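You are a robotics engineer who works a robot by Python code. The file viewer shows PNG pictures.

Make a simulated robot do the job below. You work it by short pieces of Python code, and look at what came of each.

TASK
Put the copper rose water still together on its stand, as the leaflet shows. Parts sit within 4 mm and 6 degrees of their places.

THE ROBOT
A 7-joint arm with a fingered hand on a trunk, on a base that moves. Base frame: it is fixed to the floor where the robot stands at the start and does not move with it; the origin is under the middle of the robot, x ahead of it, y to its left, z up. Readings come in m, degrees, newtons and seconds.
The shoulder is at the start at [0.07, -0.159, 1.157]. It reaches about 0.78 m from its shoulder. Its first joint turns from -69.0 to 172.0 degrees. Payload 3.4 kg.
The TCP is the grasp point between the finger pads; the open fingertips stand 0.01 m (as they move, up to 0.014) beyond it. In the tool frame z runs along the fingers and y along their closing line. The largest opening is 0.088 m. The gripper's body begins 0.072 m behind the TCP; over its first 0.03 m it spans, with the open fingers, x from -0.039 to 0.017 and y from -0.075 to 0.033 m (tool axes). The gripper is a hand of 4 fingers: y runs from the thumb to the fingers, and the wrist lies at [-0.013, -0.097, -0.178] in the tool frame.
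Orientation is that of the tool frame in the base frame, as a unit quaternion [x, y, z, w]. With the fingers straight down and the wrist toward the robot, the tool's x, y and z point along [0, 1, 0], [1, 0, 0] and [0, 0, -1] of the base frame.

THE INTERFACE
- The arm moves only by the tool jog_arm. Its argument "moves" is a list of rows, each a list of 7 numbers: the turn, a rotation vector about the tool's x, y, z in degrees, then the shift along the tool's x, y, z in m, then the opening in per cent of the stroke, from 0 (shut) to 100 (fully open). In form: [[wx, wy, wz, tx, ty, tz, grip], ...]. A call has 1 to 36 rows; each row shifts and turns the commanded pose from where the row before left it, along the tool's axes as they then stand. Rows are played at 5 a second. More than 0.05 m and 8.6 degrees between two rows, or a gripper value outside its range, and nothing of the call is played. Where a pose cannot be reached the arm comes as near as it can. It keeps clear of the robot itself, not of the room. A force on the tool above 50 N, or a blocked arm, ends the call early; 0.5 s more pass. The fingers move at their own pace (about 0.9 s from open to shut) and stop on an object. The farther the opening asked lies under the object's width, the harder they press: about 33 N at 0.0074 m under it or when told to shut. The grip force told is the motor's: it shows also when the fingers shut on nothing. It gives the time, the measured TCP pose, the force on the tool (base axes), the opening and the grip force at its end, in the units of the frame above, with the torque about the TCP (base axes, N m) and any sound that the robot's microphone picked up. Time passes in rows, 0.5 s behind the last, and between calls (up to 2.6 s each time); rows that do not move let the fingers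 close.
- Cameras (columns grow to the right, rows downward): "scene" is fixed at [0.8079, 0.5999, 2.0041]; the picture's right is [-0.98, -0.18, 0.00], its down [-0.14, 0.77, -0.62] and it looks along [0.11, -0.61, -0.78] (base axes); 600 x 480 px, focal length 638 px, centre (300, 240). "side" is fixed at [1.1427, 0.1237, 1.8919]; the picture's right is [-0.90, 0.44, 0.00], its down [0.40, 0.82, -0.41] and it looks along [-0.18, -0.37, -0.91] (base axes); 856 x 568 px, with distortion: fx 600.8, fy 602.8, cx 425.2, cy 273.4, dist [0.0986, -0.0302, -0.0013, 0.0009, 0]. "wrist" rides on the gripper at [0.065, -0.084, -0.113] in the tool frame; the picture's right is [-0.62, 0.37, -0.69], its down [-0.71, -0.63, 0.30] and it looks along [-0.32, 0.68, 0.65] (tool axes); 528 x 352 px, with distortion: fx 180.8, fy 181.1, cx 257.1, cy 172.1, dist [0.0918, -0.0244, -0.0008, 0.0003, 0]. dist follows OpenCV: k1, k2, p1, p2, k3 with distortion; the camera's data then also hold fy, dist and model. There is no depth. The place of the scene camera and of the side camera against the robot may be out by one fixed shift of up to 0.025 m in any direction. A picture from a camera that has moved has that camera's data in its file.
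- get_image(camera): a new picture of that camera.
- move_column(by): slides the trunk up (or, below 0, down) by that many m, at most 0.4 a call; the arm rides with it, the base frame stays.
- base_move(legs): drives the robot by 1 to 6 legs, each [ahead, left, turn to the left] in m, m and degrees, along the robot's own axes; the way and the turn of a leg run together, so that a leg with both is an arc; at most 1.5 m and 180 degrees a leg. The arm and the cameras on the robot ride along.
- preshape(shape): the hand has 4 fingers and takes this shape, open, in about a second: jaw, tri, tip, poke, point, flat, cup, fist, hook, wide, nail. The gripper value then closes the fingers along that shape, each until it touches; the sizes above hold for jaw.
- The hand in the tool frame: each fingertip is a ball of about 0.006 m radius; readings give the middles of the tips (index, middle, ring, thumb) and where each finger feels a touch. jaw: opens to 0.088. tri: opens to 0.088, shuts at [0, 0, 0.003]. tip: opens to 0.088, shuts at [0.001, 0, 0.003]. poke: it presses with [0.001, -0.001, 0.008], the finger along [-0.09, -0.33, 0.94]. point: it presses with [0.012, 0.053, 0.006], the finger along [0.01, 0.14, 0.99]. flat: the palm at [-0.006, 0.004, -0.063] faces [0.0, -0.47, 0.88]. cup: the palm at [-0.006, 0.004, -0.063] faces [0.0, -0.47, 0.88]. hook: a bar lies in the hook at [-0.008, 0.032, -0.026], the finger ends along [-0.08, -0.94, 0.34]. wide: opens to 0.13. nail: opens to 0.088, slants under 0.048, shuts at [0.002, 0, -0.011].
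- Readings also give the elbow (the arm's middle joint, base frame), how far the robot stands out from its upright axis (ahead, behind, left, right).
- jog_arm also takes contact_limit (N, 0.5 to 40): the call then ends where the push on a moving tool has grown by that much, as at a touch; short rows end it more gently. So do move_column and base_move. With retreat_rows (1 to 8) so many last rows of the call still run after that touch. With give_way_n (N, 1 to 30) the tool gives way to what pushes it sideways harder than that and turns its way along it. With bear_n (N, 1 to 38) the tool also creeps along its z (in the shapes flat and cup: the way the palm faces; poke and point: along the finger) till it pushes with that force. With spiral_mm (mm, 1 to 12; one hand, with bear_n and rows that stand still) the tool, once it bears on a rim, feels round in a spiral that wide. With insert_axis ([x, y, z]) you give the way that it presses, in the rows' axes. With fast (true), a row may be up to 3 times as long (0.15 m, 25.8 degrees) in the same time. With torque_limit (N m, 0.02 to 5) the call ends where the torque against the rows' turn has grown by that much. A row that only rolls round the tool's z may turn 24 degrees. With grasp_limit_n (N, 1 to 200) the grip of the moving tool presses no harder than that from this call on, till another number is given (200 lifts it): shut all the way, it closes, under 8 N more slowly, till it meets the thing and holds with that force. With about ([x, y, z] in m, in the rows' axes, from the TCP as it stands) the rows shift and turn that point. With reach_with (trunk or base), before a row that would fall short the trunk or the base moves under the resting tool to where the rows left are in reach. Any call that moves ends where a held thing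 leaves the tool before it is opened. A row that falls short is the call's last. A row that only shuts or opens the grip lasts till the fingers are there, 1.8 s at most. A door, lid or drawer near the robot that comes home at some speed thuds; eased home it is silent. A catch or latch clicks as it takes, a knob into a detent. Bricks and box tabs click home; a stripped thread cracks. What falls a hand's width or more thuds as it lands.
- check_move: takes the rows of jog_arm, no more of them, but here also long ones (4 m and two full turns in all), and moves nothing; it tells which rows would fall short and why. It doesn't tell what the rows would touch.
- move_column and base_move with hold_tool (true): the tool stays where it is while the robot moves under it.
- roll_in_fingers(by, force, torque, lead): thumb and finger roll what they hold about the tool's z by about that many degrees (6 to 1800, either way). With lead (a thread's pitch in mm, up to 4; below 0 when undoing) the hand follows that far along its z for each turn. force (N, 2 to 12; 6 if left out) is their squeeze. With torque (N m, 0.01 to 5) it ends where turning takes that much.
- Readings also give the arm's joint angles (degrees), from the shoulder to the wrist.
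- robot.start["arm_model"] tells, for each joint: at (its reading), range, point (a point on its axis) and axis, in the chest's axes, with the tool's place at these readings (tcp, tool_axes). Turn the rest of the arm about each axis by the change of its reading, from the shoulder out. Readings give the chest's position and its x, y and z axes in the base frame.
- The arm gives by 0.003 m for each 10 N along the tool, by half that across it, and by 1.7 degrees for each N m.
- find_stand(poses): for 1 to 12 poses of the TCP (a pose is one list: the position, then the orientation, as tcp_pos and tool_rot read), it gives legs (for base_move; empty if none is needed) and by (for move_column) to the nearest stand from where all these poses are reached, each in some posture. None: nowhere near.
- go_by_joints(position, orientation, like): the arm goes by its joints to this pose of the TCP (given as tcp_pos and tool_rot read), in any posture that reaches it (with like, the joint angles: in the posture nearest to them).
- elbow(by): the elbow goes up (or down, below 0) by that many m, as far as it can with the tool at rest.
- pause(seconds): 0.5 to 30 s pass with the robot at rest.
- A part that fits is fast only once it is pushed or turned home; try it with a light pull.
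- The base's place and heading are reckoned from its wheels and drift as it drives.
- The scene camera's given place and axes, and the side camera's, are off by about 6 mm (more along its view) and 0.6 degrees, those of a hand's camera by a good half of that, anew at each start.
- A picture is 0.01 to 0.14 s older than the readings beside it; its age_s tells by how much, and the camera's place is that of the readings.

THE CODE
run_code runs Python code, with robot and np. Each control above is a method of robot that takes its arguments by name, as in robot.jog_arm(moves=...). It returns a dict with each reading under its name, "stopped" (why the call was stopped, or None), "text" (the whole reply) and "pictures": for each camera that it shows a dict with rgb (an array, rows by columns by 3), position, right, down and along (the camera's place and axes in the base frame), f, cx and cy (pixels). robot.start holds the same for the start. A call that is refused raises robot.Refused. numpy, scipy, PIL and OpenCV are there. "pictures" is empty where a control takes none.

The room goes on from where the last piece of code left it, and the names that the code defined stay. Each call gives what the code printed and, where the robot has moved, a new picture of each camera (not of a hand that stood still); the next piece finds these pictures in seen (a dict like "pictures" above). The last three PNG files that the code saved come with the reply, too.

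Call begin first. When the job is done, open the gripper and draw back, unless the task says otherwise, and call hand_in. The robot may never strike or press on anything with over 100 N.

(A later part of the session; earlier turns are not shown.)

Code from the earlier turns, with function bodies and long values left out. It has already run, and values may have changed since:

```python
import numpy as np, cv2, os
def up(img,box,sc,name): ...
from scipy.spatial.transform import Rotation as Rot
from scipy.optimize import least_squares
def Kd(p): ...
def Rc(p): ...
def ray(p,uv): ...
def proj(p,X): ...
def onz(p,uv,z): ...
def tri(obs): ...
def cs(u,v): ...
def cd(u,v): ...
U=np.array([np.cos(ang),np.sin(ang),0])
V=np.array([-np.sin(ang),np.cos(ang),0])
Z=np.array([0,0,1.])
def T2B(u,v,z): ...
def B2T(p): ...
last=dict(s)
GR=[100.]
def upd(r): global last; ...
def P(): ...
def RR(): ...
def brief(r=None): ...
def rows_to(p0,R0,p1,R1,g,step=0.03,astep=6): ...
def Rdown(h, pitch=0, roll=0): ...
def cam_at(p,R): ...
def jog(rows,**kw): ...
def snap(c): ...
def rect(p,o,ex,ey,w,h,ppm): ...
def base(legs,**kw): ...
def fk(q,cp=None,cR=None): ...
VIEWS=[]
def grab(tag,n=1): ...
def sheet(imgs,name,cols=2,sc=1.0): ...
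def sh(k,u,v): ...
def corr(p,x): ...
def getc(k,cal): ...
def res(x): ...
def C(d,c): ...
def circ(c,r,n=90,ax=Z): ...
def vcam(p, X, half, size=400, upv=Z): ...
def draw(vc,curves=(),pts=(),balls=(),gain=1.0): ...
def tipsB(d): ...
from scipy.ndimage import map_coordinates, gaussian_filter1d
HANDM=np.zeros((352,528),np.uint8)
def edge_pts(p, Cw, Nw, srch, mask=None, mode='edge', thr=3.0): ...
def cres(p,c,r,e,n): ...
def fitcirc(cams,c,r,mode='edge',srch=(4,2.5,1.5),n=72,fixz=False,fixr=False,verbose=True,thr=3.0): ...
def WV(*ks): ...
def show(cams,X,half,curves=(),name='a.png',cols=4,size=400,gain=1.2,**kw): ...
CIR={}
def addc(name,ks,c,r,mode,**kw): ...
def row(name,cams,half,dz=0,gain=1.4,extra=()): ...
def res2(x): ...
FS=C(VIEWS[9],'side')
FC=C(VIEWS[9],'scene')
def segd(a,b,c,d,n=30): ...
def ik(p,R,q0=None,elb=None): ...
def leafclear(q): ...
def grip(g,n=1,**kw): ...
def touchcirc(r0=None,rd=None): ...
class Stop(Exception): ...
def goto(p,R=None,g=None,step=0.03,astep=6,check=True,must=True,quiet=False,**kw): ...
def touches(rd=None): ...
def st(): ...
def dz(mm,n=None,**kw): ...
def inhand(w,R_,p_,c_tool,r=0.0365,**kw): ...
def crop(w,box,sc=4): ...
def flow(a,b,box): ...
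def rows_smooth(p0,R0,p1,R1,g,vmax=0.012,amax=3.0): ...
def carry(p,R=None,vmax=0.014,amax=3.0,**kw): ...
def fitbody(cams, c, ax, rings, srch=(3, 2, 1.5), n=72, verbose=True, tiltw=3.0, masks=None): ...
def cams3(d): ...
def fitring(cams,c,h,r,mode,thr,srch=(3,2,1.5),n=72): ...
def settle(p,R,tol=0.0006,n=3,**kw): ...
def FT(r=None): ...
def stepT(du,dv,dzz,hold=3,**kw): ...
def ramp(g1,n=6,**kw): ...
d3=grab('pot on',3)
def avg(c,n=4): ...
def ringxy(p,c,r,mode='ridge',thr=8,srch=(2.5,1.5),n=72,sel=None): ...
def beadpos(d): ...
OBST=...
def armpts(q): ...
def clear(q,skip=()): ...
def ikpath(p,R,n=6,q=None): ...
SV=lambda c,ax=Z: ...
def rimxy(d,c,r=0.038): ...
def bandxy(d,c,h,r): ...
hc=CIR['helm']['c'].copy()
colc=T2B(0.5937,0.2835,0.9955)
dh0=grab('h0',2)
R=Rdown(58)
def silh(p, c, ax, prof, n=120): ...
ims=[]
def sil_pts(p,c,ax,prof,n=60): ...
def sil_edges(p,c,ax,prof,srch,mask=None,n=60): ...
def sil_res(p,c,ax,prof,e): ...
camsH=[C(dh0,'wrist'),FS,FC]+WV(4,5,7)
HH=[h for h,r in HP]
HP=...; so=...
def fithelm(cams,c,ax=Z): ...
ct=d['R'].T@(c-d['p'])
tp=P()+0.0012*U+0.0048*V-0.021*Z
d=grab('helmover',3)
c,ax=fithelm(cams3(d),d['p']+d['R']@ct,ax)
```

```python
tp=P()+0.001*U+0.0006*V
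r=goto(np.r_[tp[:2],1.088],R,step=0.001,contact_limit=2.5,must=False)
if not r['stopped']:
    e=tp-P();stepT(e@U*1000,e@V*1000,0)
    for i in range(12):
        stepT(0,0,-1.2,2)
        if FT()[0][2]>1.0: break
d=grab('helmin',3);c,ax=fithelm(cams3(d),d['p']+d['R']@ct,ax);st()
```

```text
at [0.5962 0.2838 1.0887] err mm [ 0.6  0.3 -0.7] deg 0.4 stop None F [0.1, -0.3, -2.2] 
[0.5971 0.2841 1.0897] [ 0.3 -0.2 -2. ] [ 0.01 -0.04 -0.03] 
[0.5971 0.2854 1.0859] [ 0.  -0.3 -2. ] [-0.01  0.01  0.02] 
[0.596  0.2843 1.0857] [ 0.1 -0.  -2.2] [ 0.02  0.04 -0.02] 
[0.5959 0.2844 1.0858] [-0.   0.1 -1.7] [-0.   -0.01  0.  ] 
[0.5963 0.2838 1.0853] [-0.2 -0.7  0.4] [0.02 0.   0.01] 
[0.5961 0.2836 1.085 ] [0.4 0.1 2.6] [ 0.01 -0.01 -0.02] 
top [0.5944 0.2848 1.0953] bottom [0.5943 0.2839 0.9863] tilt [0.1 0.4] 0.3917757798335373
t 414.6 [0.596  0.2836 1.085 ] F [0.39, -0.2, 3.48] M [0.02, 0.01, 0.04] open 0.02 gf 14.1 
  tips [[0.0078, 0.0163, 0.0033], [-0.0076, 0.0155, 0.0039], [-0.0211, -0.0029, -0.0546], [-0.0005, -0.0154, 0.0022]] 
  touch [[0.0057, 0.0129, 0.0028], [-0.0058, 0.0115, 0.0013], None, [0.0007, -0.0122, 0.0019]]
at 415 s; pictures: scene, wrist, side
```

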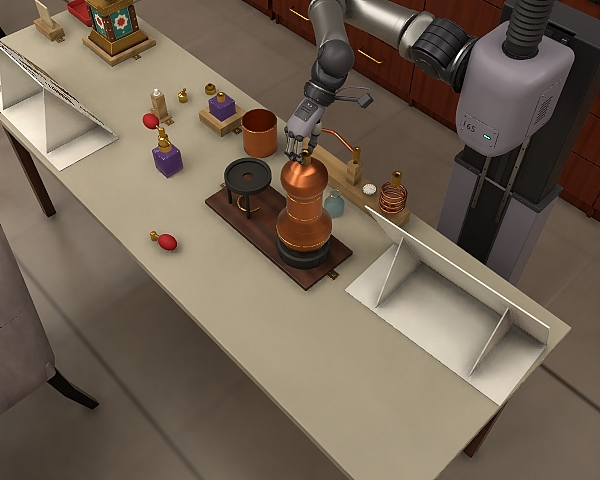

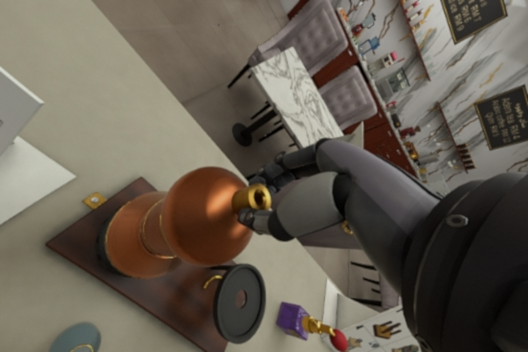

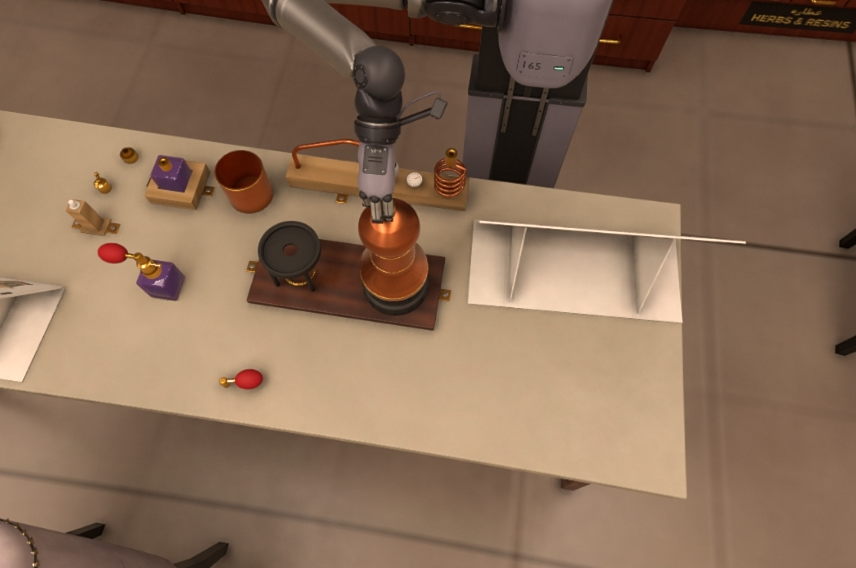

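```python
ramp(50,4);grip(50,3);dz(35,12)
goto(T2B(0.65,0.30,1.17),Rdown(55));d1=grab('helm on',3)
goto(T2B(0.74,0.30,1.14),Rdown(50));d2=grab('helm on',3)
hs,r_,_=fitcirc([C(d1,'wrist'),C(d2,'side'),C(d2,'scene')],c,0.0068,'up',srch=(2,1.5))
c,ax=fithelm([C(d1,'wrist'),C(d2,'side'),C(d2,'scene')],hs)
print(bandxy(d2,colc,-0.069,0.040),beadpos(d2))
OBST['stack']=[colc[:2],0.052,1.06];OBST['socket']=[colc[:2],0.02,1.097]
show([C(d1,'wrist'),C(d2,'side'),C(d2,'scene')],hs-0.08*Z,0.13,[circ(hs,0.0068,24)],cols=3,size=480,gain=1.3)
```

```text
t 417.8 [0.5952 0.2834 1.0848] F [0.23, -0.02, -0.05] M [-0.01, 0.01, 0.02] open 0.0436 gf 0.0 
  tips [[0.007, 0.028, 0.0027], [-0.0083, 0.0278, 0.0031], [-0.0202, -0.0063, -0.046], [0.0001, -0.0296, 0.0012]] 
  touch None 
grip 50 open 0.0436 gf 0.0 tips [[0.007, 0.028, 0.0027], [-0.0083, 0.0278, 0.0031], [-0.0202, -0.0063, -0.046], [0.0001, -0.0296, 0.0012]] F [0.1, -0.1, 0.1] None {}
at [0.6502 0.3002 1.1706] err mm [-0.3 -0.  -0.6] deg 0.4 stop None F [0.2, 0.1, 0.0] 
at [0.7403 0.2999 1.1394] err mm [-0.2  0.2  0.6] deg 0.4 stop None F [0.2, -0.8, -0.2] 
T [0.5951 0.2854 1.0938] r 0.0072 med|res| 0.19 [67, 39, 48]
top [0.5949 0.2847 1.0952] bottom [0.5936 0.2843 0.9863] tilt [0.6 0.2] 0.3822425412872624
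[array([0.5934, 0.2825]), array([0.5947, 0.2833])] [array([0.5935, 0.2839]), array([0.5909, 0.2854])]
at 425 s; pictures: scene, wrist, side, a.png
```

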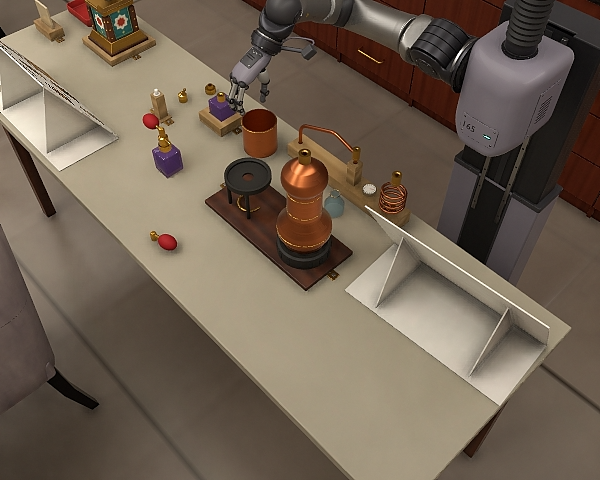

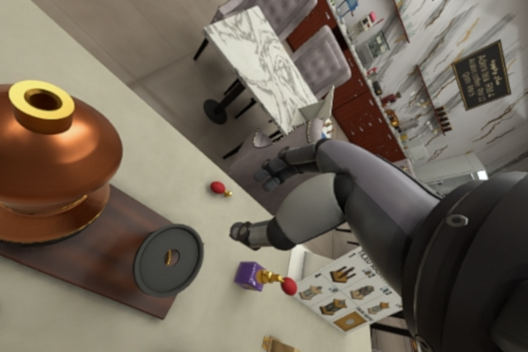

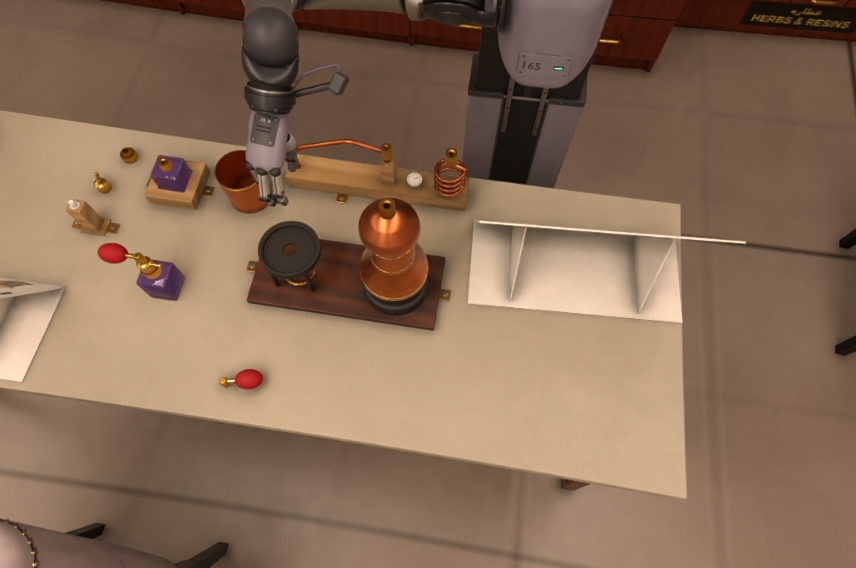

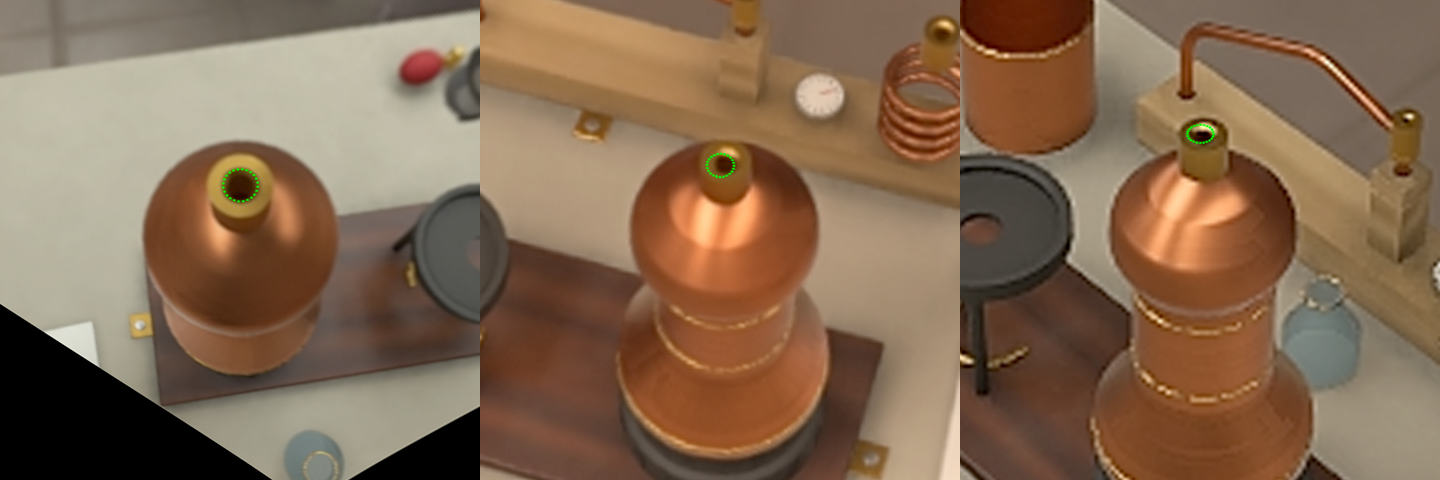

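```python
R=Rdown(25)
goto(T2B(0.93,0.16,1.08),Rdown(30));upd(robot.preshape(shape='wide'));GR[0]=100
goto(T2B(0.946,0.116,0.98),R);d1=grab('buck',3)
goto(T2B(0.946,0.116,0.91),R,contact_limit=4);d2=grab('buck',3);print(last['joint angles'],clear(last['joint angles']))
cams=[C(d1,'wrist'),C(d2,'wrist'),C(VIEWS[10],'wrist'),C(VIEWS[0],'side'),C(VIEWS[0],'scene')]
bk,rb_,_=fitcirc(cams,T2B(0.9465,0.115,0.856),0.045,'up',srch=(3,2,1.5))
bo,r_,_=fitcirc(cams[:1]+cams[2:3],np.r_[bk[:2],0.777],0.0055,'up',srch=(2,1.5))
show(cams,bk-0.03*Z,0.075,[circ(bk,rb_,50),circ(bk-0.092*Z,0.048,50),circ(bo,r_,20)],cols=3,size=450,gain=1.3)
```

```text
at [0.9287 0.1612 1.0802] err mm [ 0.4 -1.8 -0.2] deg 0.3 stop None F [-0.1, 0.8, -0.3] 
at [0.9476 0.1147 0.9805] err mm [-0.5  2.  -0.5] deg 0.4 stop None F [-0.1, 0.0, -0.1] 
at [0.9459 0.1171 0.9088] err mm [-0.5 -0.9  1.2] deg 0.2 stop None F [-0.4, 0.2, -0.6] 
[95.0, 130.2, 64.3, 103.6, 73.6, 32.9, -168.4] {'upper': (282, 'stack'), 'fore': (265, 'tripod'), 'hand': (166, 'tripod'), 'cam': (190, 'tripod')}
T [0.9471 0.1151 0.8565] r 0.0456 med|res| 0.32 [59, 43, 41, 67, 49]
T [0.9673 0.1239 0.7126] r 0.0080 med|res| 0.17 [72, 72]
at 436 s; pictures: scene, wrist, side, a.png
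```

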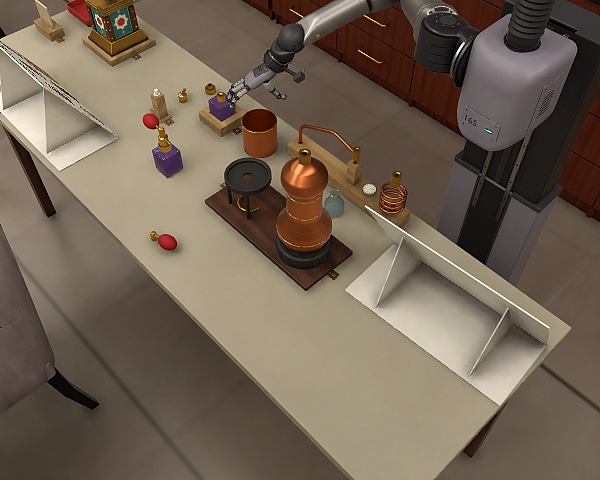

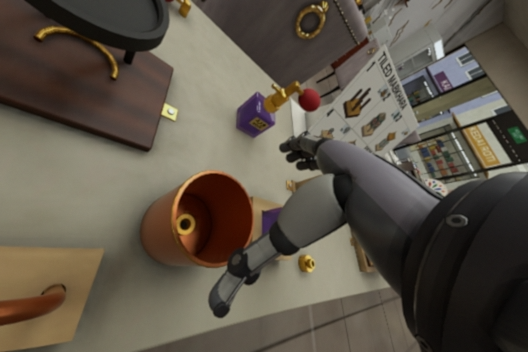

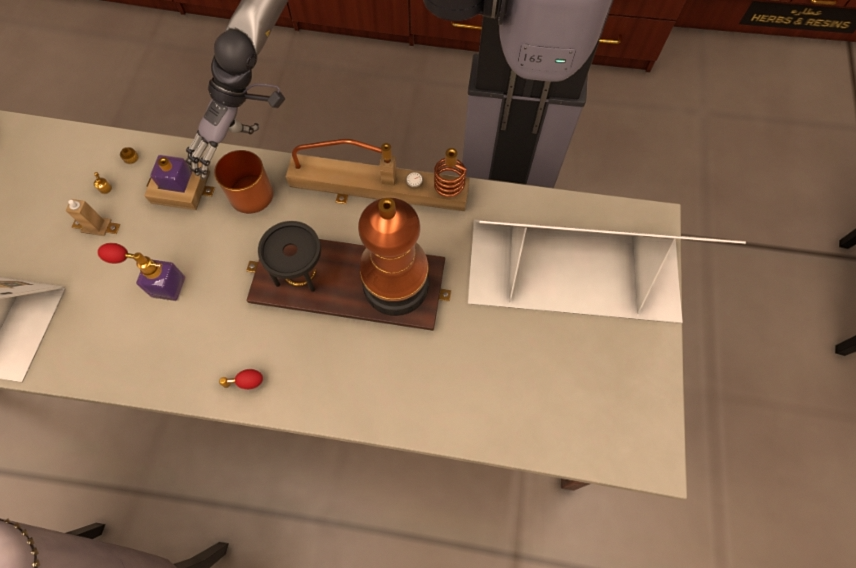

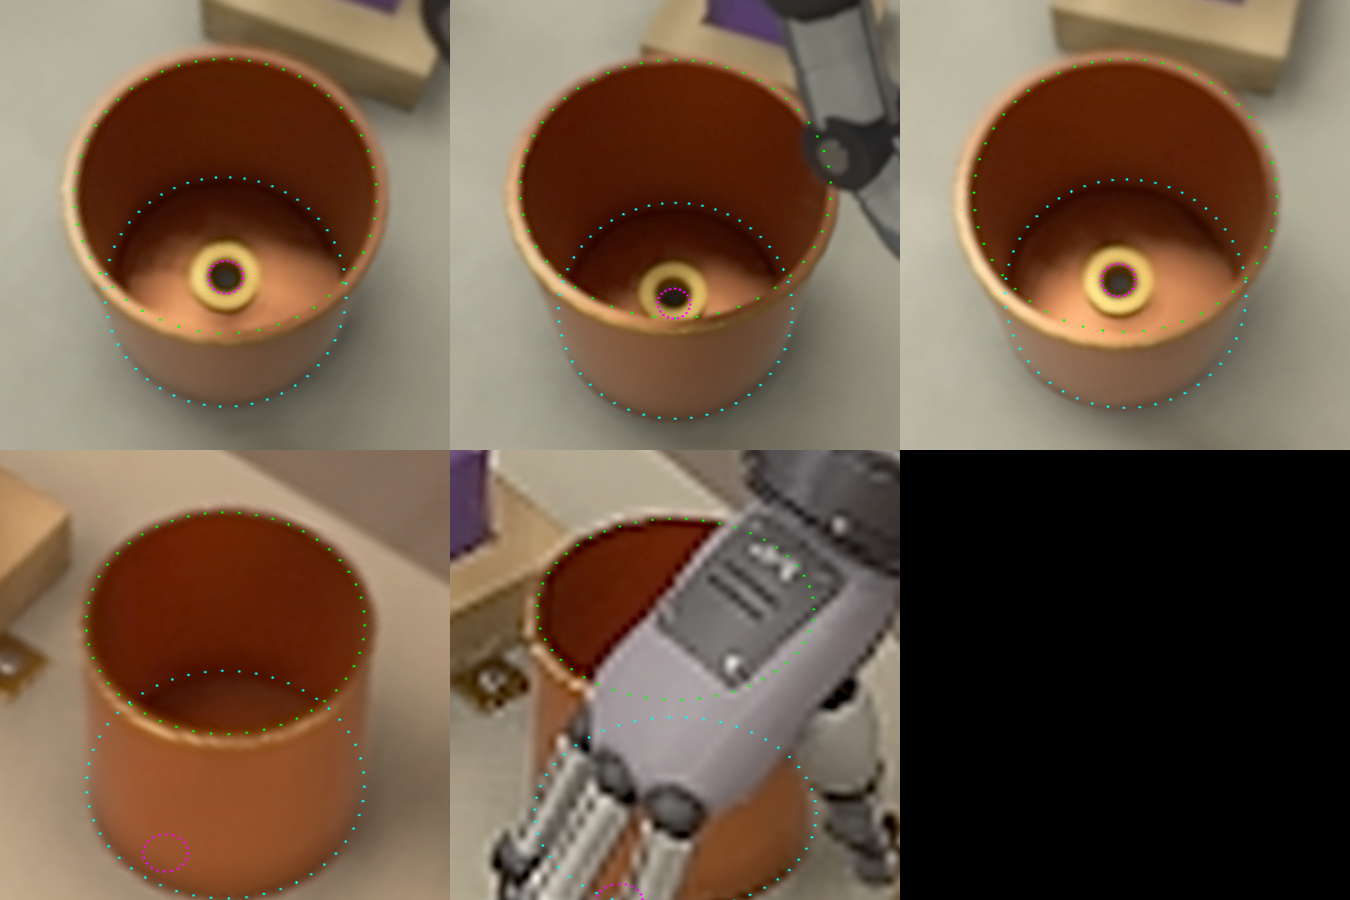

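```python
R=Rdown(22)
tp=bk-0.0135*Z-R@np.array([-0.0045,0,0])
grip(90,2)
goto(tp+0.028*Z,R,step=0.01,contact_limit=4);settle(tp+0.024*Z,R)
goto(tp,R,step=0.003,contact_limit=3,must=False);st();print(last['joint angles'],B2T(last['elbow']))
db0=grab('b0',2)
grip(76,2,grasp_limit_n=26);grip(63,2);upd(robot.pause(seconds=1));st()
dz(7);upd(robot.pause(seconds=1));st();w1=snap('wrist')
upd(robot.pause(seconds=4));st();w2=snap('wrist');print(flow(w1,w2,(200,145,250,222)))
sheet([crop(x,(150,130,310,290),3.2) for x in (db0['wrist'],w1,w2)],'a.png',3)
```

```text
grip 90 open 0.1177 gf 0.2 tips [[0.0045, 0.0621, -0.0062], [-0.0099, 0.064, -0.0054], [-0.0229, 0.0646, -0.0093], [0.0005, -0.0624, -0.0062]] F [-0.1, -0.2, 0.4] None {}
at [0.9435 0.1193 0.8711] err mm [-1.2 -1.3 -0.1] deg 0.6 stop None F [0.2, -0.2, 0.6] 
settled [0.9434 0.118  0.8672] err [-0.4 -0.3 -0.2] deg 0.2
at [0.9435 0.1169 0.8431] err mm [ 0.2  0.7 -0.1] deg 0.6 stop None F [-0.4, 0.3, -0.6] 
t 442.8 [0.9435 0.1169 0.8431] F [-0.4, 0.3, -0.6] M [-0.02, -0.01, 0.0] open 0.1172 gf 0.0 
  tips [[0.0053, 0.0639, -0.007], [-0.0099, 0.064, -0.0054], [-0.0229, 0.0646, -0.0093], [0.0001, -0.0656, -0.0073]] 
  touch None 
[91.3, 122.4, 53.2, 98.3, 61.8, 20.3, -150.3] [ 0.7882 -0.1804  1.1942]
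grip 76 open 0.0982 gf 0.2 tips [[0.0053, 0.0546, -0.0018], [-0.0099, 0.0553, 0.0007], [-0.0231, 0.0564, -0.0032], [0.001, -0.056, -0.0021]] F [0.7, 0.2, -0.1] None {'touch': [[0.0052, 0.046, -0.014], None, None, [0.0004, -0.0475, -0.0121]]}
grip 63 open 0.0945 gf 26.4 tips [[0.0048, 0.052, -0.0006], [-0.0095, 0.0524, 0.003], [-0.0234, 0.0491, 0.0004], [0.0011, -0.0492, 0.0008]] F [-1.1, -0.5, 3.0] None {'touch': [[0.0059, 0.0476, -0.0118], [-0.0094, 0.0486, 0.0021], [-0.0218, 0.0454, -0.0001], [-0.0002, -0.046, -0.0093]]}
t 447.7 [0.9421 0.1152 0.8439] F [-1.37, -0.76, 3.82] M [0.0, 0.04, -0.03] open 0.0858 gf 19.0 
  tips [[0.0053, 0.0538, -0.0006], [-0.0095, 0.0546, 0.0021], [-0.0233, 0.0498, -0.0002], [0.0011, -0.0492, 0.0008]] 
  touch [[0.0061, 0.0492, -0.0115], [-0.0096, 0.0509, 0.0019], [-0.0215, 0.0466, -0.0005], [0.0013, -0.0443, -0.0104]] 
t 450.2 [0.9423 0.1166 0.8483] F [-0.09, 0.08, -2.5] M [0.0, 0.0, 0.0] open 0.085 gf 15.7 
  tips [[0.0052, 0.0532, -0.0005], [-0.0092, 0.0537, 0.0027], [-0.023, 0.0496, -0.0002], [0.0012, -0.0503, 0.0008]] 
  touch [[0.006, 0.0478, -0.0099], [-0.0077, 0.0495, 0.0027], [-0.0222, 0.0465, 0.0005], [0.0007, -0.0447, -0.0105]] 
t 454.2 [0.9422 0.1167 0.8482] F [-0.08, 0.17, -2.64] M [0.0, 0.01, -0.02] open 0.085 gf 14.2 
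  tips [[0.0054, 0.0519, 0.0005], [-0.0088, 0.0527, 0.0034], [-0.0229, 0.0484, 0.0008], [0.0018, -0.0511, 0.001]] 
  touch [[0.0065, 0.0473, -0.0103], [-0.0077, 0.0498, 0.002], [-0.0221, 0.0456, -0.0004], [0.0003, -0.0446, -0.0106]] 
[-0.1536  0.6142]
at 454 s; pictures: scene, wrist, side, a.png
```

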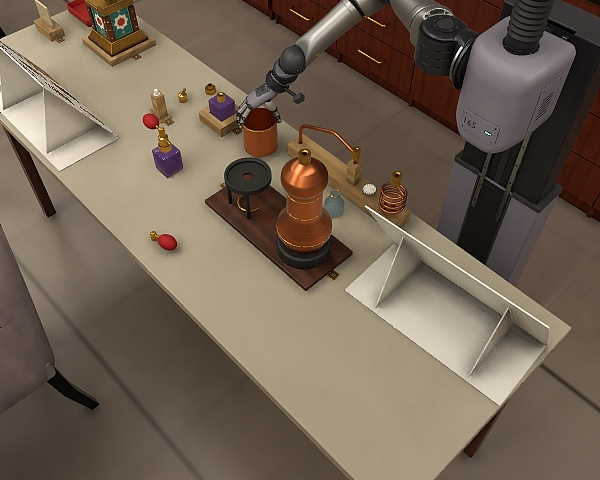

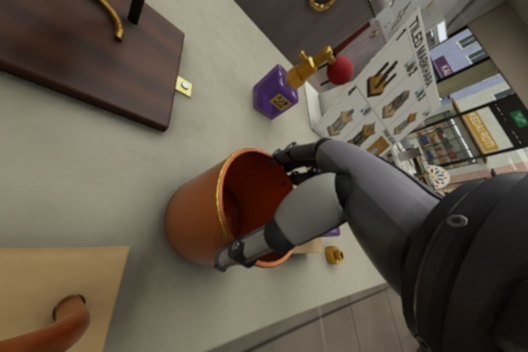

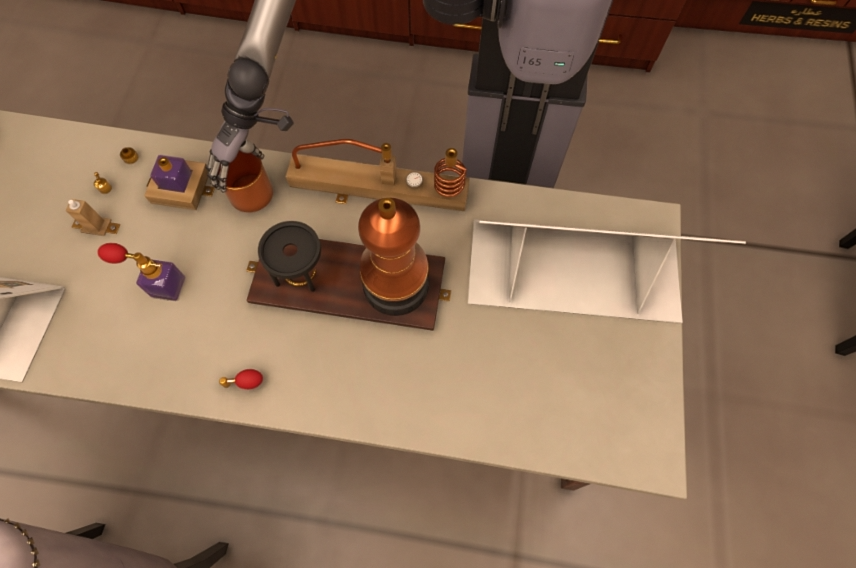

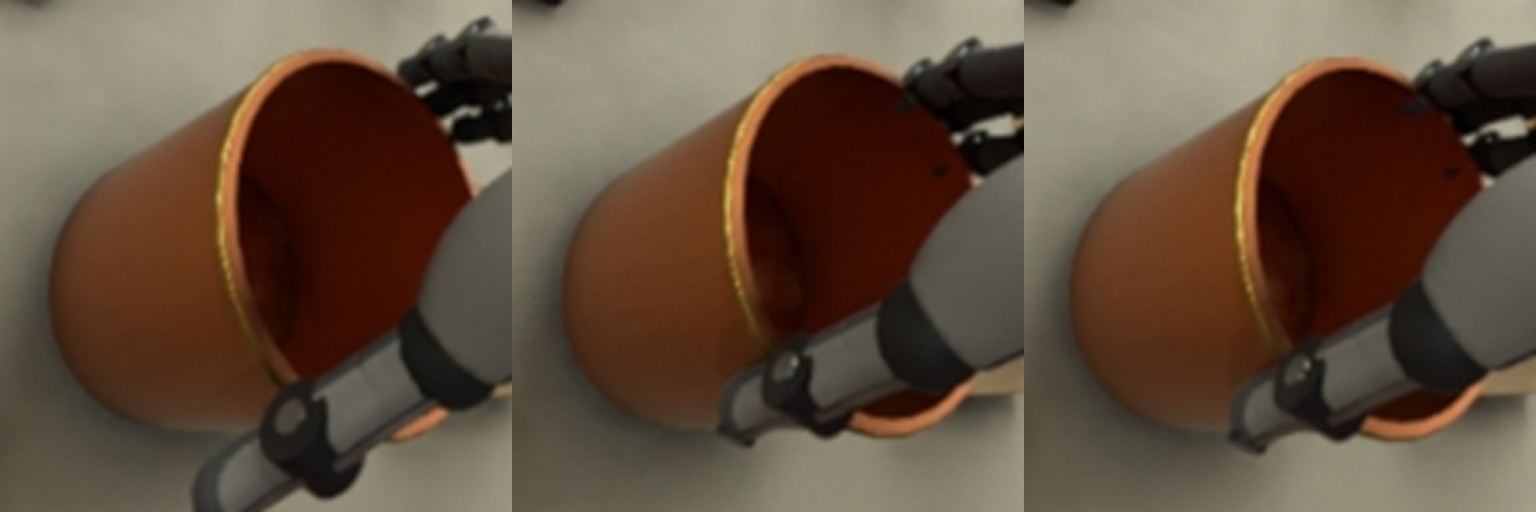

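```python
grip(55,2,grasp_limit_n=22);upd(robot.pause(seconds=1));st();w1=snap('wrist')
upd(robot.pause(seconds=5));st();w2=snap('wrist');print(flow(w1,w2,(200,145,250,222)))
```

```text
grip 55 open 0.0857 gf 22.0 tips [[0.0054, 0.0519, 0.0005], [-0.008, 0.0519, 0.0015], [-0.0232, 0.0496, 0.0009], [-0.0004, -0.0501, 0.0005]] F [1.2, -0.3, -2.9] None {'touch': [[0.0051, 0.0483, -0.0102], [-0.009, 0.0501, 0.0013], [-0.0228, 0.046, 0.0003], [0.0, -0.0447, -0.0094]]}
t 455.9 [0.9422 0.1167 0.8482] F [0.08, 0.0, -2.44] M [0.03, -0.01, -0.02] open 0.0858 gf 21.9 
  tips [[0.0054, 0.0519, 0.0005], [-0.008, 0.0519, 0.0015], [-0.0231, 0.0504, 0.0], [0.0013, -0.0496, 0.0004]] 
  touch [[0.0057, 0.048, -0.0091], [-0.0086, 0.0503, 0.0021], [-0.0222, 0.0461, -0.0001], [-0.0003, -0.0445, -0.0095]] 
t 460.9 [0.9422 0.1167 0.8482] F [-0.02, 0.0, -2.56] M [-0.04, 0.02, 0.0] open 0.0858 gf 22.1 
  tips [[0.0058, 0.0513, 0.0007], [-0.008, 0.0519, 0.0015], [-0.0231, 0.0504, 0.0], [0.0003, -0.0497, 0.0013]] 
  touch [[0.0057, 0.0479, -0.0095], [-0.0083, 0.0499, 0.0018], [-0.022, 0.0459, -0.0002], [-0.0002, -0.0449, -0.0092]] 
[-0.0149 -0.0246]
at 461 s; pictures: scene, wrist, side
```

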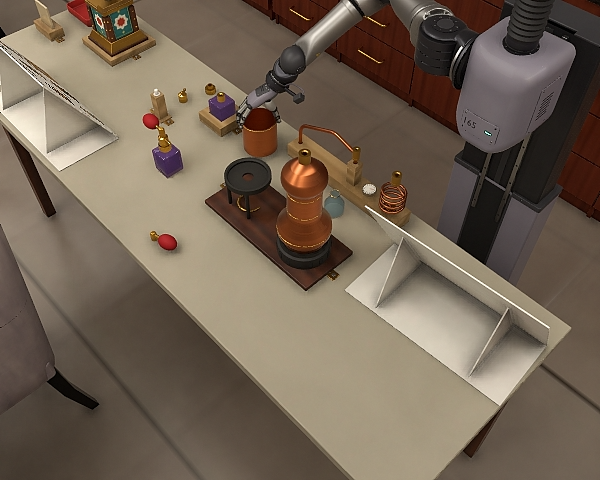

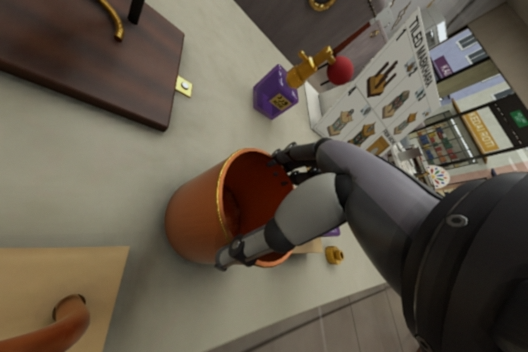

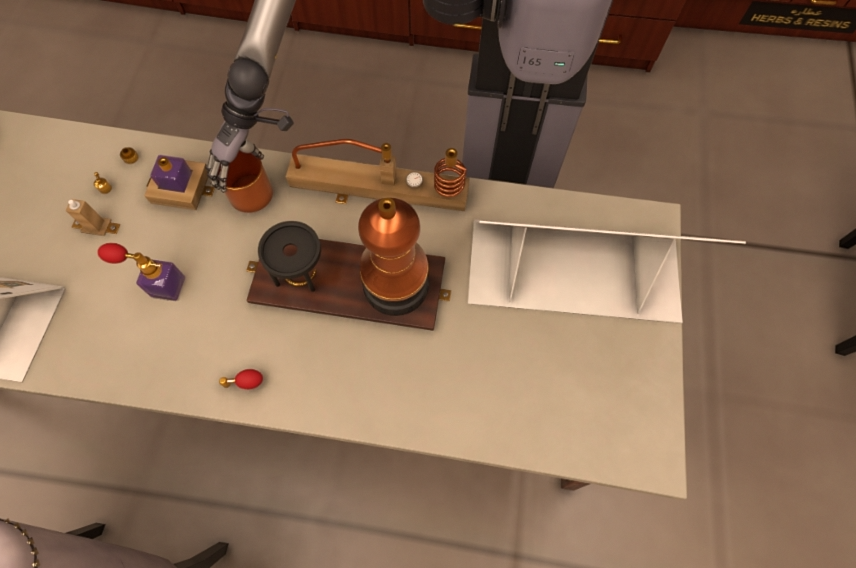

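```python
trip=CIR['trip']['c'].copy()
carry(T2B(0.935,0.14,0.98),Rdown(25),vmax=0.012);print(flow(w1,snap('wrist'),(200,145,250,222)))
R=Rdown(48);ct=np.array([-0.0045,0.002,-0.0125])
tp=np.r_[trip[:2],0.972]-R@ct*np.array([1,1,0])
q,e=ikpath(tp,R);print(q,e,clear(q))
carry(tp+0.006*Z,R,vmax=0.012);settle(tp,R);print(flow(w1,snap('wrist'),(200,145,250,222)),clear(last['joint angles']))
d=grab('buckover',3)
BP=[(0,0.049),(-0.003,0.049),(-0.092,0.0478)]
def fitsil(cams,c,ax,prof,rings=(),srch=(3,2),sel=None):
    c=np.array(c);ax=np.array(ax)
    for s_ in srch:
        E=[sil_edges(p,c,ax,prof,s_,HANDM if p['rgb'].shape[0]==352 else None) for p in cams]
        E2=[(p,h,r,edge_pts(p,circ(c+h*ax,r,72,ax),(circ(c,r,72,ax)-c)/r,s_,HANDM if p['rgb'].shape[0]==352 else None,m,th)) for p in cams for h,r,m,th in rings]
        def f(x):
            a=np.array([x[3],x[4],1.]);a/=np.linalg.norm(a)
            return np.concatenate([sil_res(p,x[:3],a,prof,e) for p,e in zip(cams,E) if len(e)]+[((proj(p,circ(x[:3]+h*a,r,72,a)[e[:,0].astype(int)])-e[:,1:3])*e[:,3:5]).sum(1) for p,h,r,e in E2 if len(e)]+[x[3:]*5])
        so=least_squares(f,np.r_[c,ax[:2]],loss='cauchy',f_scale=.5,x_scale=[.001]*3+[.02]*2);c=so.x[:3];ax=np.array([*so.x[3:],1.]);ax/=np.linalg.norm(ax)
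    print('top',B2T(c),'bottom',B2T(c+min(h for h,r in prof)*ax),'tilt',np.degrees([ax@U,ax@V]).round(1),'%.2f'%np.median(abs(so.fun)));return c,ax
BR=[(0,0.0456,'up',5)]
fitsil([C(db0,'wrist'),C(VIEWS[3],'side'),C(VIEWS[7],'scene')],bk,Z,BP,BR)
c,ax=fitsil(cams3(d),d['p']+d['R']@ct,Z,BP,BR);print('tripod',B2T(trip))
sheet([draw(vcam(p,c-0.06*Z,0.085,500),[circ(c,0.0456,50,ax),circ(c-0.092*ax,0.0478,50,ax),circ(trip,0.051,50),circ(trip,0.057,50)],gain=1.4) for p in cams3(d)],'a.png',3)
```

```text
at [0.9361 0.1398 0.9816] err mm [-0.7  0.8 -1.6] deg 0.4 F [0.1, -0.5, -2.4] open 0.0857 gf 22.2 J [81.4, 130.1, 82.9, 110.3, 79.8, 39.0, -163.0] 
[-0.3383  1.9315]
[  82.0557  105.6724   84.1654  115.4714   70.0385   42.4721 -153.4791] 0.00047662900953815424 {'upper': (281, 'stack'), 'fore': (153, 'stack'), 'hand': (116, 'stack'), 'cam': (71, 'stack')}
at [0.7886 0.2807 0.9767] err mm [1.3 0.2 1.3] deg 0.2 F [-0.1, 0.5, -2.0] open 0.0857 gf 21.8 J [83.1, 106.6, 84.4, 116.9, 70.1, 43.9, -153.2] 
settled [0.7893 0.283  0.9729] err [-0.6 -1.3 -0.9] deg 0.6
[-0.2314  2.2196] {'upper': (279, 'stack'), 'fore': (152, 'stack'), 'hand': (114, 'stack'), 'cam': (69, 'stack')}
top [0.9463 0.1155 0.8569] bottom [0.9469 0.1159 0.7649] tilt [-0.4 -0.3] 0.33
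top [0.7938 0.2836 0.9823] bottom [0.7896 0.2849 0.8904] tilt [ 2.6 -0.8] 0.48
tripod [0.7943 0.2831 0.8786]
at 473 s; pictures: scene, wrist, side, a.png
```

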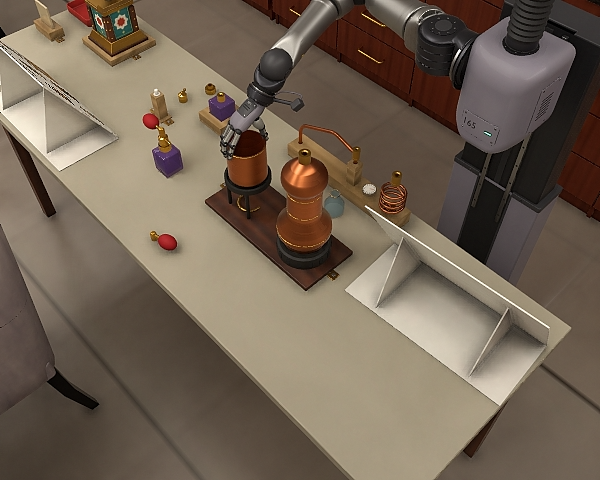

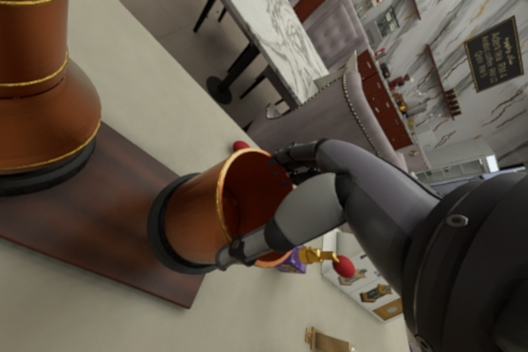

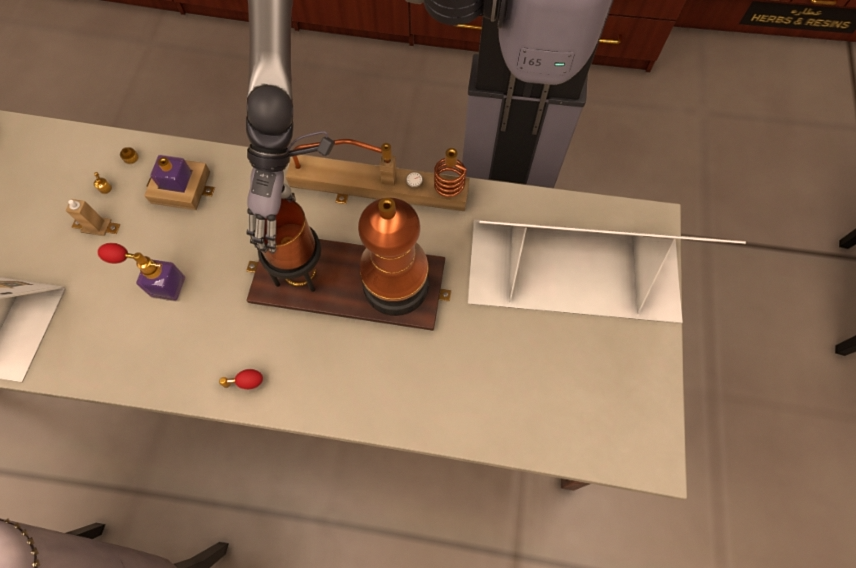

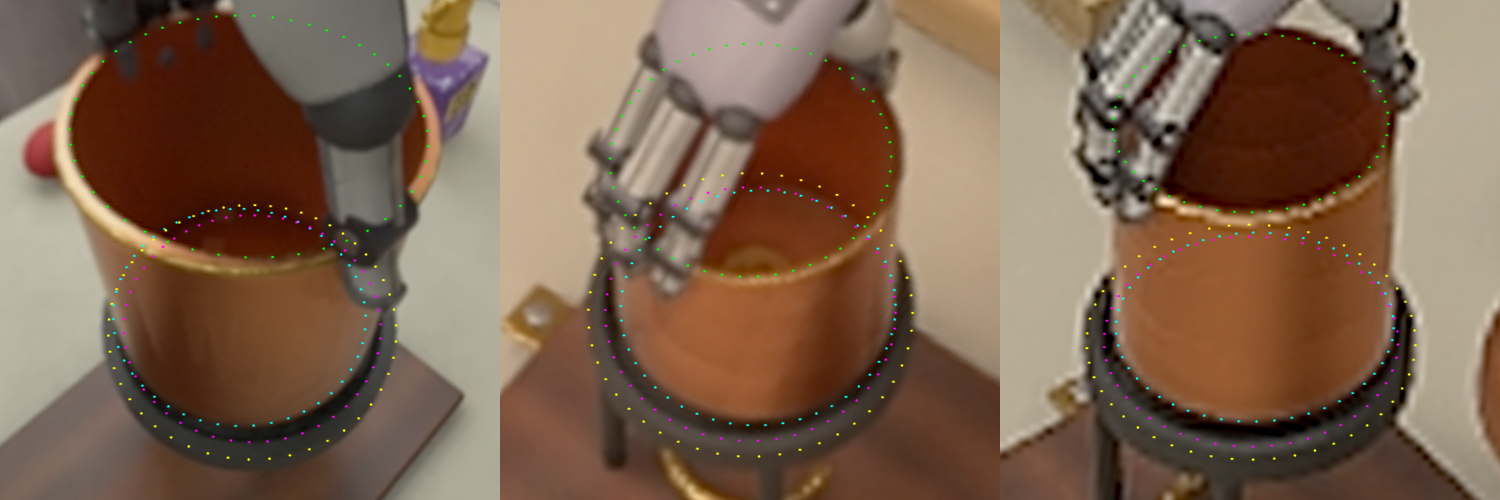

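```python
def level(c,ax,target,frac=1.0):
    # returns tool pose that makes axis vertical and puts point c at target
    rv=np.cross(ax,Z);rv=rv/np.linalg.norm(rv)*np.arccos(np.clip(ax@Z,-1,1))*frac;Q=Rot.from_rotvec(rv).as_matrix()
    return np.array(target)+Q@(P()-c),Q@RR()
ct=d['R'].T@(c-d['p']);at=d['R'].T@ax
tp,R=level(c,ax,np.r_[trip[:2],0.977])
goto(tp,R,step=0.002,astep=0.7,contact_limit=3);settle(tp,R)
d=grab('buckover',3);c,ax=fitsil(cams3(d),d['p']+d['R']@ct,d['R']@at,BP,BR);print('tripod',B2T(trip));st()
sheet([draw(vcam(p,c-0.06*Z,0.085,500),[circ(c,0.0456,50,ax),circ(c-0.092*ax,0.0478,50,ax),circ(trip,0.051,50),circ(trip,0.057,50)],gain=1.4) for p in cams3(d)],'a.png',3)
```

```text
at [0.7911 0.2813 0.9683] err mm [-0.2  1.5 -1.2] deg 0.5 stop None F [0.1, 0.6, -2.4] 
settled [0.7901 0.2826 0.9675] err [-0.1 -0.2 -0.4] deg 0.5
top [0.7941 0.2854 0.9785] bottom [0.7953 0.2826 0.8866] tilt [-0.8  1.8] 0.57
tripod [0.7943 0.2831 0.8786]
t 476.5 [0.79   0.2828 0.9676] F [0.08, -0.22, -2.71] M [0.0, -0.01, 0.0] open 0.0857 gf 21.6 
  tips [[0.0058, 0.0513, 0.0007], [-0.008, 0.0519, 0.0015], [-0.0231, 0.0504, 0.0], [0.0006, -0.0496, 0.0015]] 
  touch [[0.0055, 0.048, -0.0102], [-0.0083, 0.0496, 0.0018], [-0.022, 0.0454, 0.0006], [0.0004, -0.0443, -0.0098]]
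at 477 s; pictures: scene, wrist, side, a.png
```

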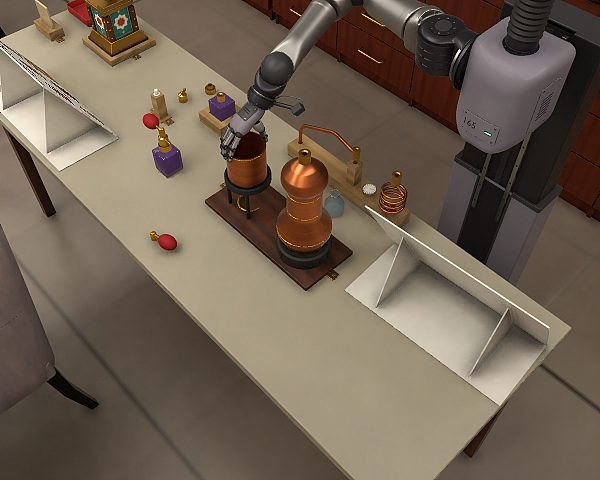

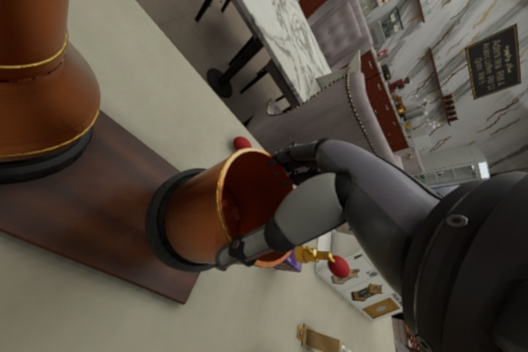

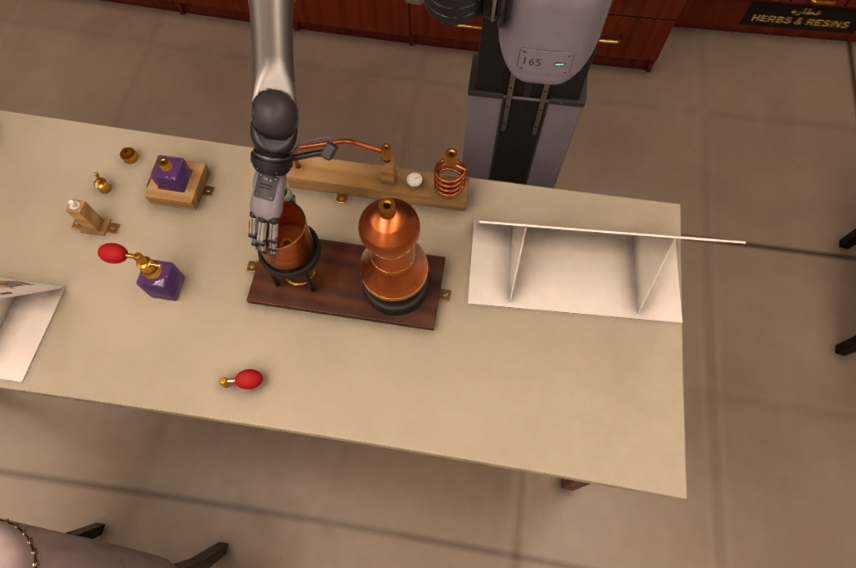

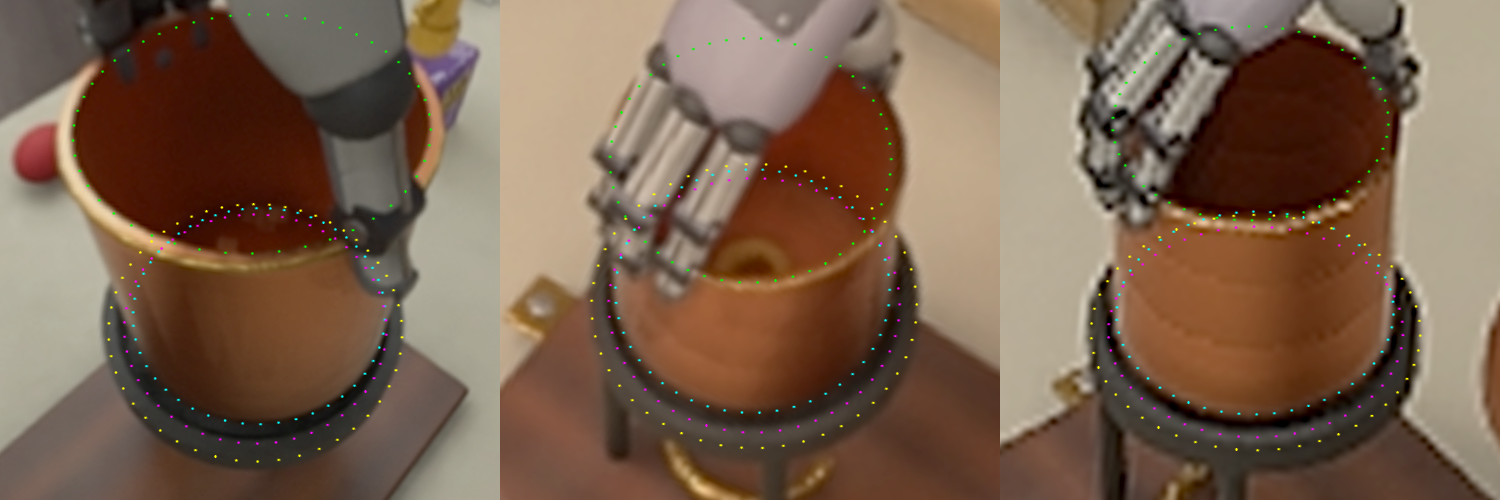

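```python
tp=P()-0.0008*U+0.0003*V
r=goto(np.r_[tp[:2],0.9585],R,step=0.001,contact_limit=2.5,must=False)
e=tp-P();stepT(e@U*1000,e@V*1000,0)
for i in range(12):
    stepT(0,0,-1.2,2)
    if FT()[0][2]>1.0: break
d=grab('buckin',3);c,ax=fitsil(cams3(d),d['p']+d['R']@ct,d['R']@at,BP,BR);st()
```

```text
at [0.7899 0.2826 0.9574] err mm [-0.3  0.8  1.1] deg 0.4 stop None F [0.6, 0.4, -2.6] 
[0.7898 0.2826 0.9575] [-0.2  0.3 -2.5] [0.   0.01 0.04] 
[0.789  0.2834 0.9582] [ 0.6 -0.6 -1.8] [ 0.05  0.01 -0.01] 
[0.789  0.2833 0.9578] [ 0.3 -0.5  0.2] [ 0.07  0.02 -0.05] 
[0.7883 0.2833 0.9561] [ 1.5 -0.5  2.3] [ 0.17  0.01 -0.02] 
top [0.7929 0.2843 0.9675] bottom [0.7933 0.2829 0.8755] tilt [-0.3  0.9] 0.55
t 482.5 [0.7881 0.2833 0.9561] F [0.47, -1.9, 2.82] M [0.14, -0.11, 0.0] open 0.0856 gf 22.1 
  tips [[0.0055, 0.0523, -0.0003], [-0.0092, 0.0531, 0.0035], [-0.0223, 0.0488, 0.0009], [0.0006, -0.0496, 0.0015]] 
  touch [[0.0046, 0.0479, -0.0097], [-0.0071, 0.0498, 0.0026], [-0.022, 0.0458, -0.0002], [-0.0008, -0.0443, -0.0091]]
at 483 s; pictures: scene, wrist, side
```

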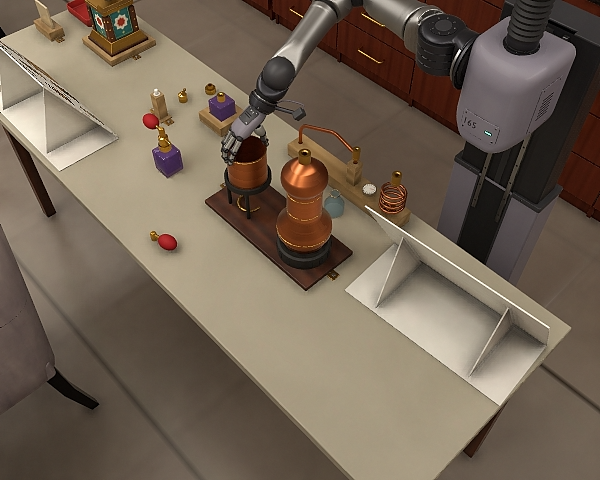

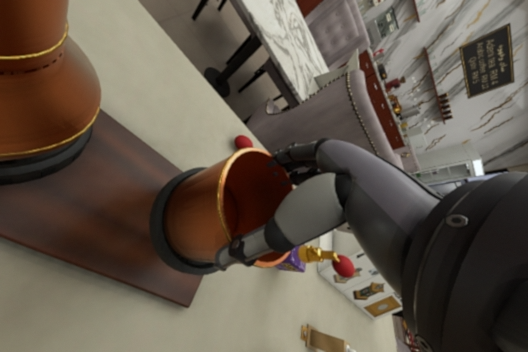

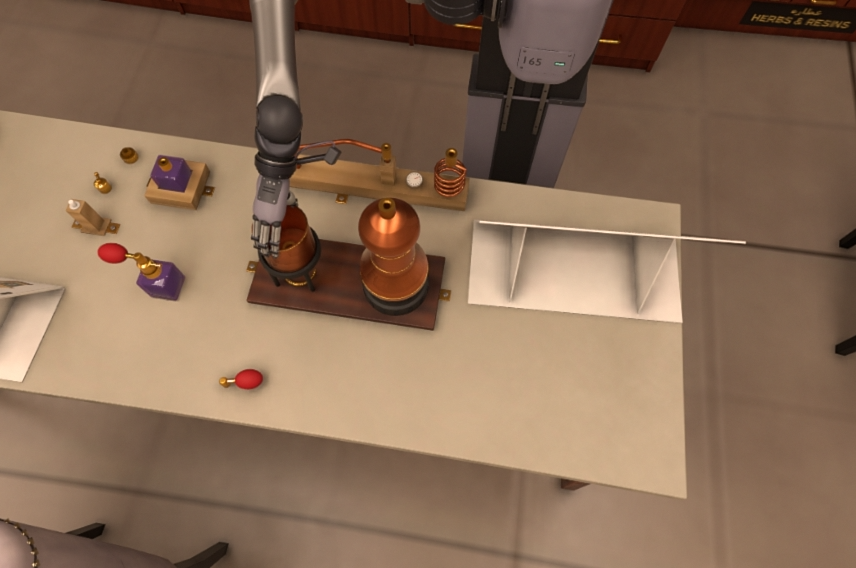

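```python
ramp(88);grip(88,3);dz(35,12)
goto(T2B(0.83,0.31,1.07),Rdown(50));d1=grab('buck on',3)
goto(T2B(0.86,0.33,1.12),Rdown(50));d2=grab('buck on',3)
goto(T2B(0.86,0.16,1.12),Rdown(40));d3=grab('buck on',3)
cams=[C(d1,'wrist'),C(d2,'wrist'),C(d3,'wrist'),C(d3,'side'),C(d3,'scene')]
bk,r_,_=fitcirc(cams,c,0.0456,'up',srch=(3,2,1.5))
bo,r_,_=fitcirc(cams[:2],np.r_[bk[:2],0.887],0.006,'up',srch=(3,2,1.5),fixz=True)
c,ax=fitsil(cams[2:],bk,Z,BP,BR)
show(cams,bk-0.04*Z,0.085,[circ(bk,0.0456,50),circ(bk-0.092*Z,0.048,50),circ(bo,r_,20),circ(trip,0.057,50)],cols=3,size=450,gain=1.3)
```

```text
t 485.9 [0.7884 0.284  0.9561] F [-0.03, -0.19, 0.07] M [0.02, 0.02, 0.02] open 0.1145 gf 0.0 
  tips [[0.0047, 0.063, -0.0059], [-0.0089, 0.0636, -0.0049], [-0.0234, 0.0643, -0.0076], [-0.0005, -0.0628, -0.0061]] 
  touch None 
grip 88 open 0.1144 gf 0.0 tips [[0.0047, 0.063, -0.0059], [-0.0089, 0.0636, -0.0049], [-0.0234, 0.0643, -0.0076], [-0.0005, -0.0628, -0.0061]] F [-0.3, 0.3, -0.6] None {}
at [0.8296 0.3084 1.07  ] err mm [1.2 1.1 0. ] deg 0.5 stop None F [-0.6, 0.0, 0.2] 
Traceback (most recent call last):
  File "code70", line 4, in <module>
    goto(T2B(0.86,0.33,1.12),Rdown(50));d2=grab('buck on',3)
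    ~~~~^^^^^^^^^^^^^^^^^^^^^^^^^^^^^^^
  File "code29", line 11, in goto
    if not t.startswith('every row is in reach'): raise Stop('NOT MOVED: '+t)
                                                  ^^^^^^^^^^^^^^^^^^^^^^^^^^^
Stop: NOT MOVED: would fall short: row 2, 3 (row 2: joint 7 at its end (1 is at the shoulder); short by 0.022 m and 0.0 degrees; another posture of the arm reaches the last pose; with reach_with the robot looks for a place from which the rows are in reach)
fingertips at the last pose, as now bent (base frame): [[1.274, -0.414, 1.126], [1.285, -0.423, 1.125], [1.296, -0.431, 1.128], [1.196, -0.513, 1.126]]
at 491 s; pictures: scene, wrist, side
```

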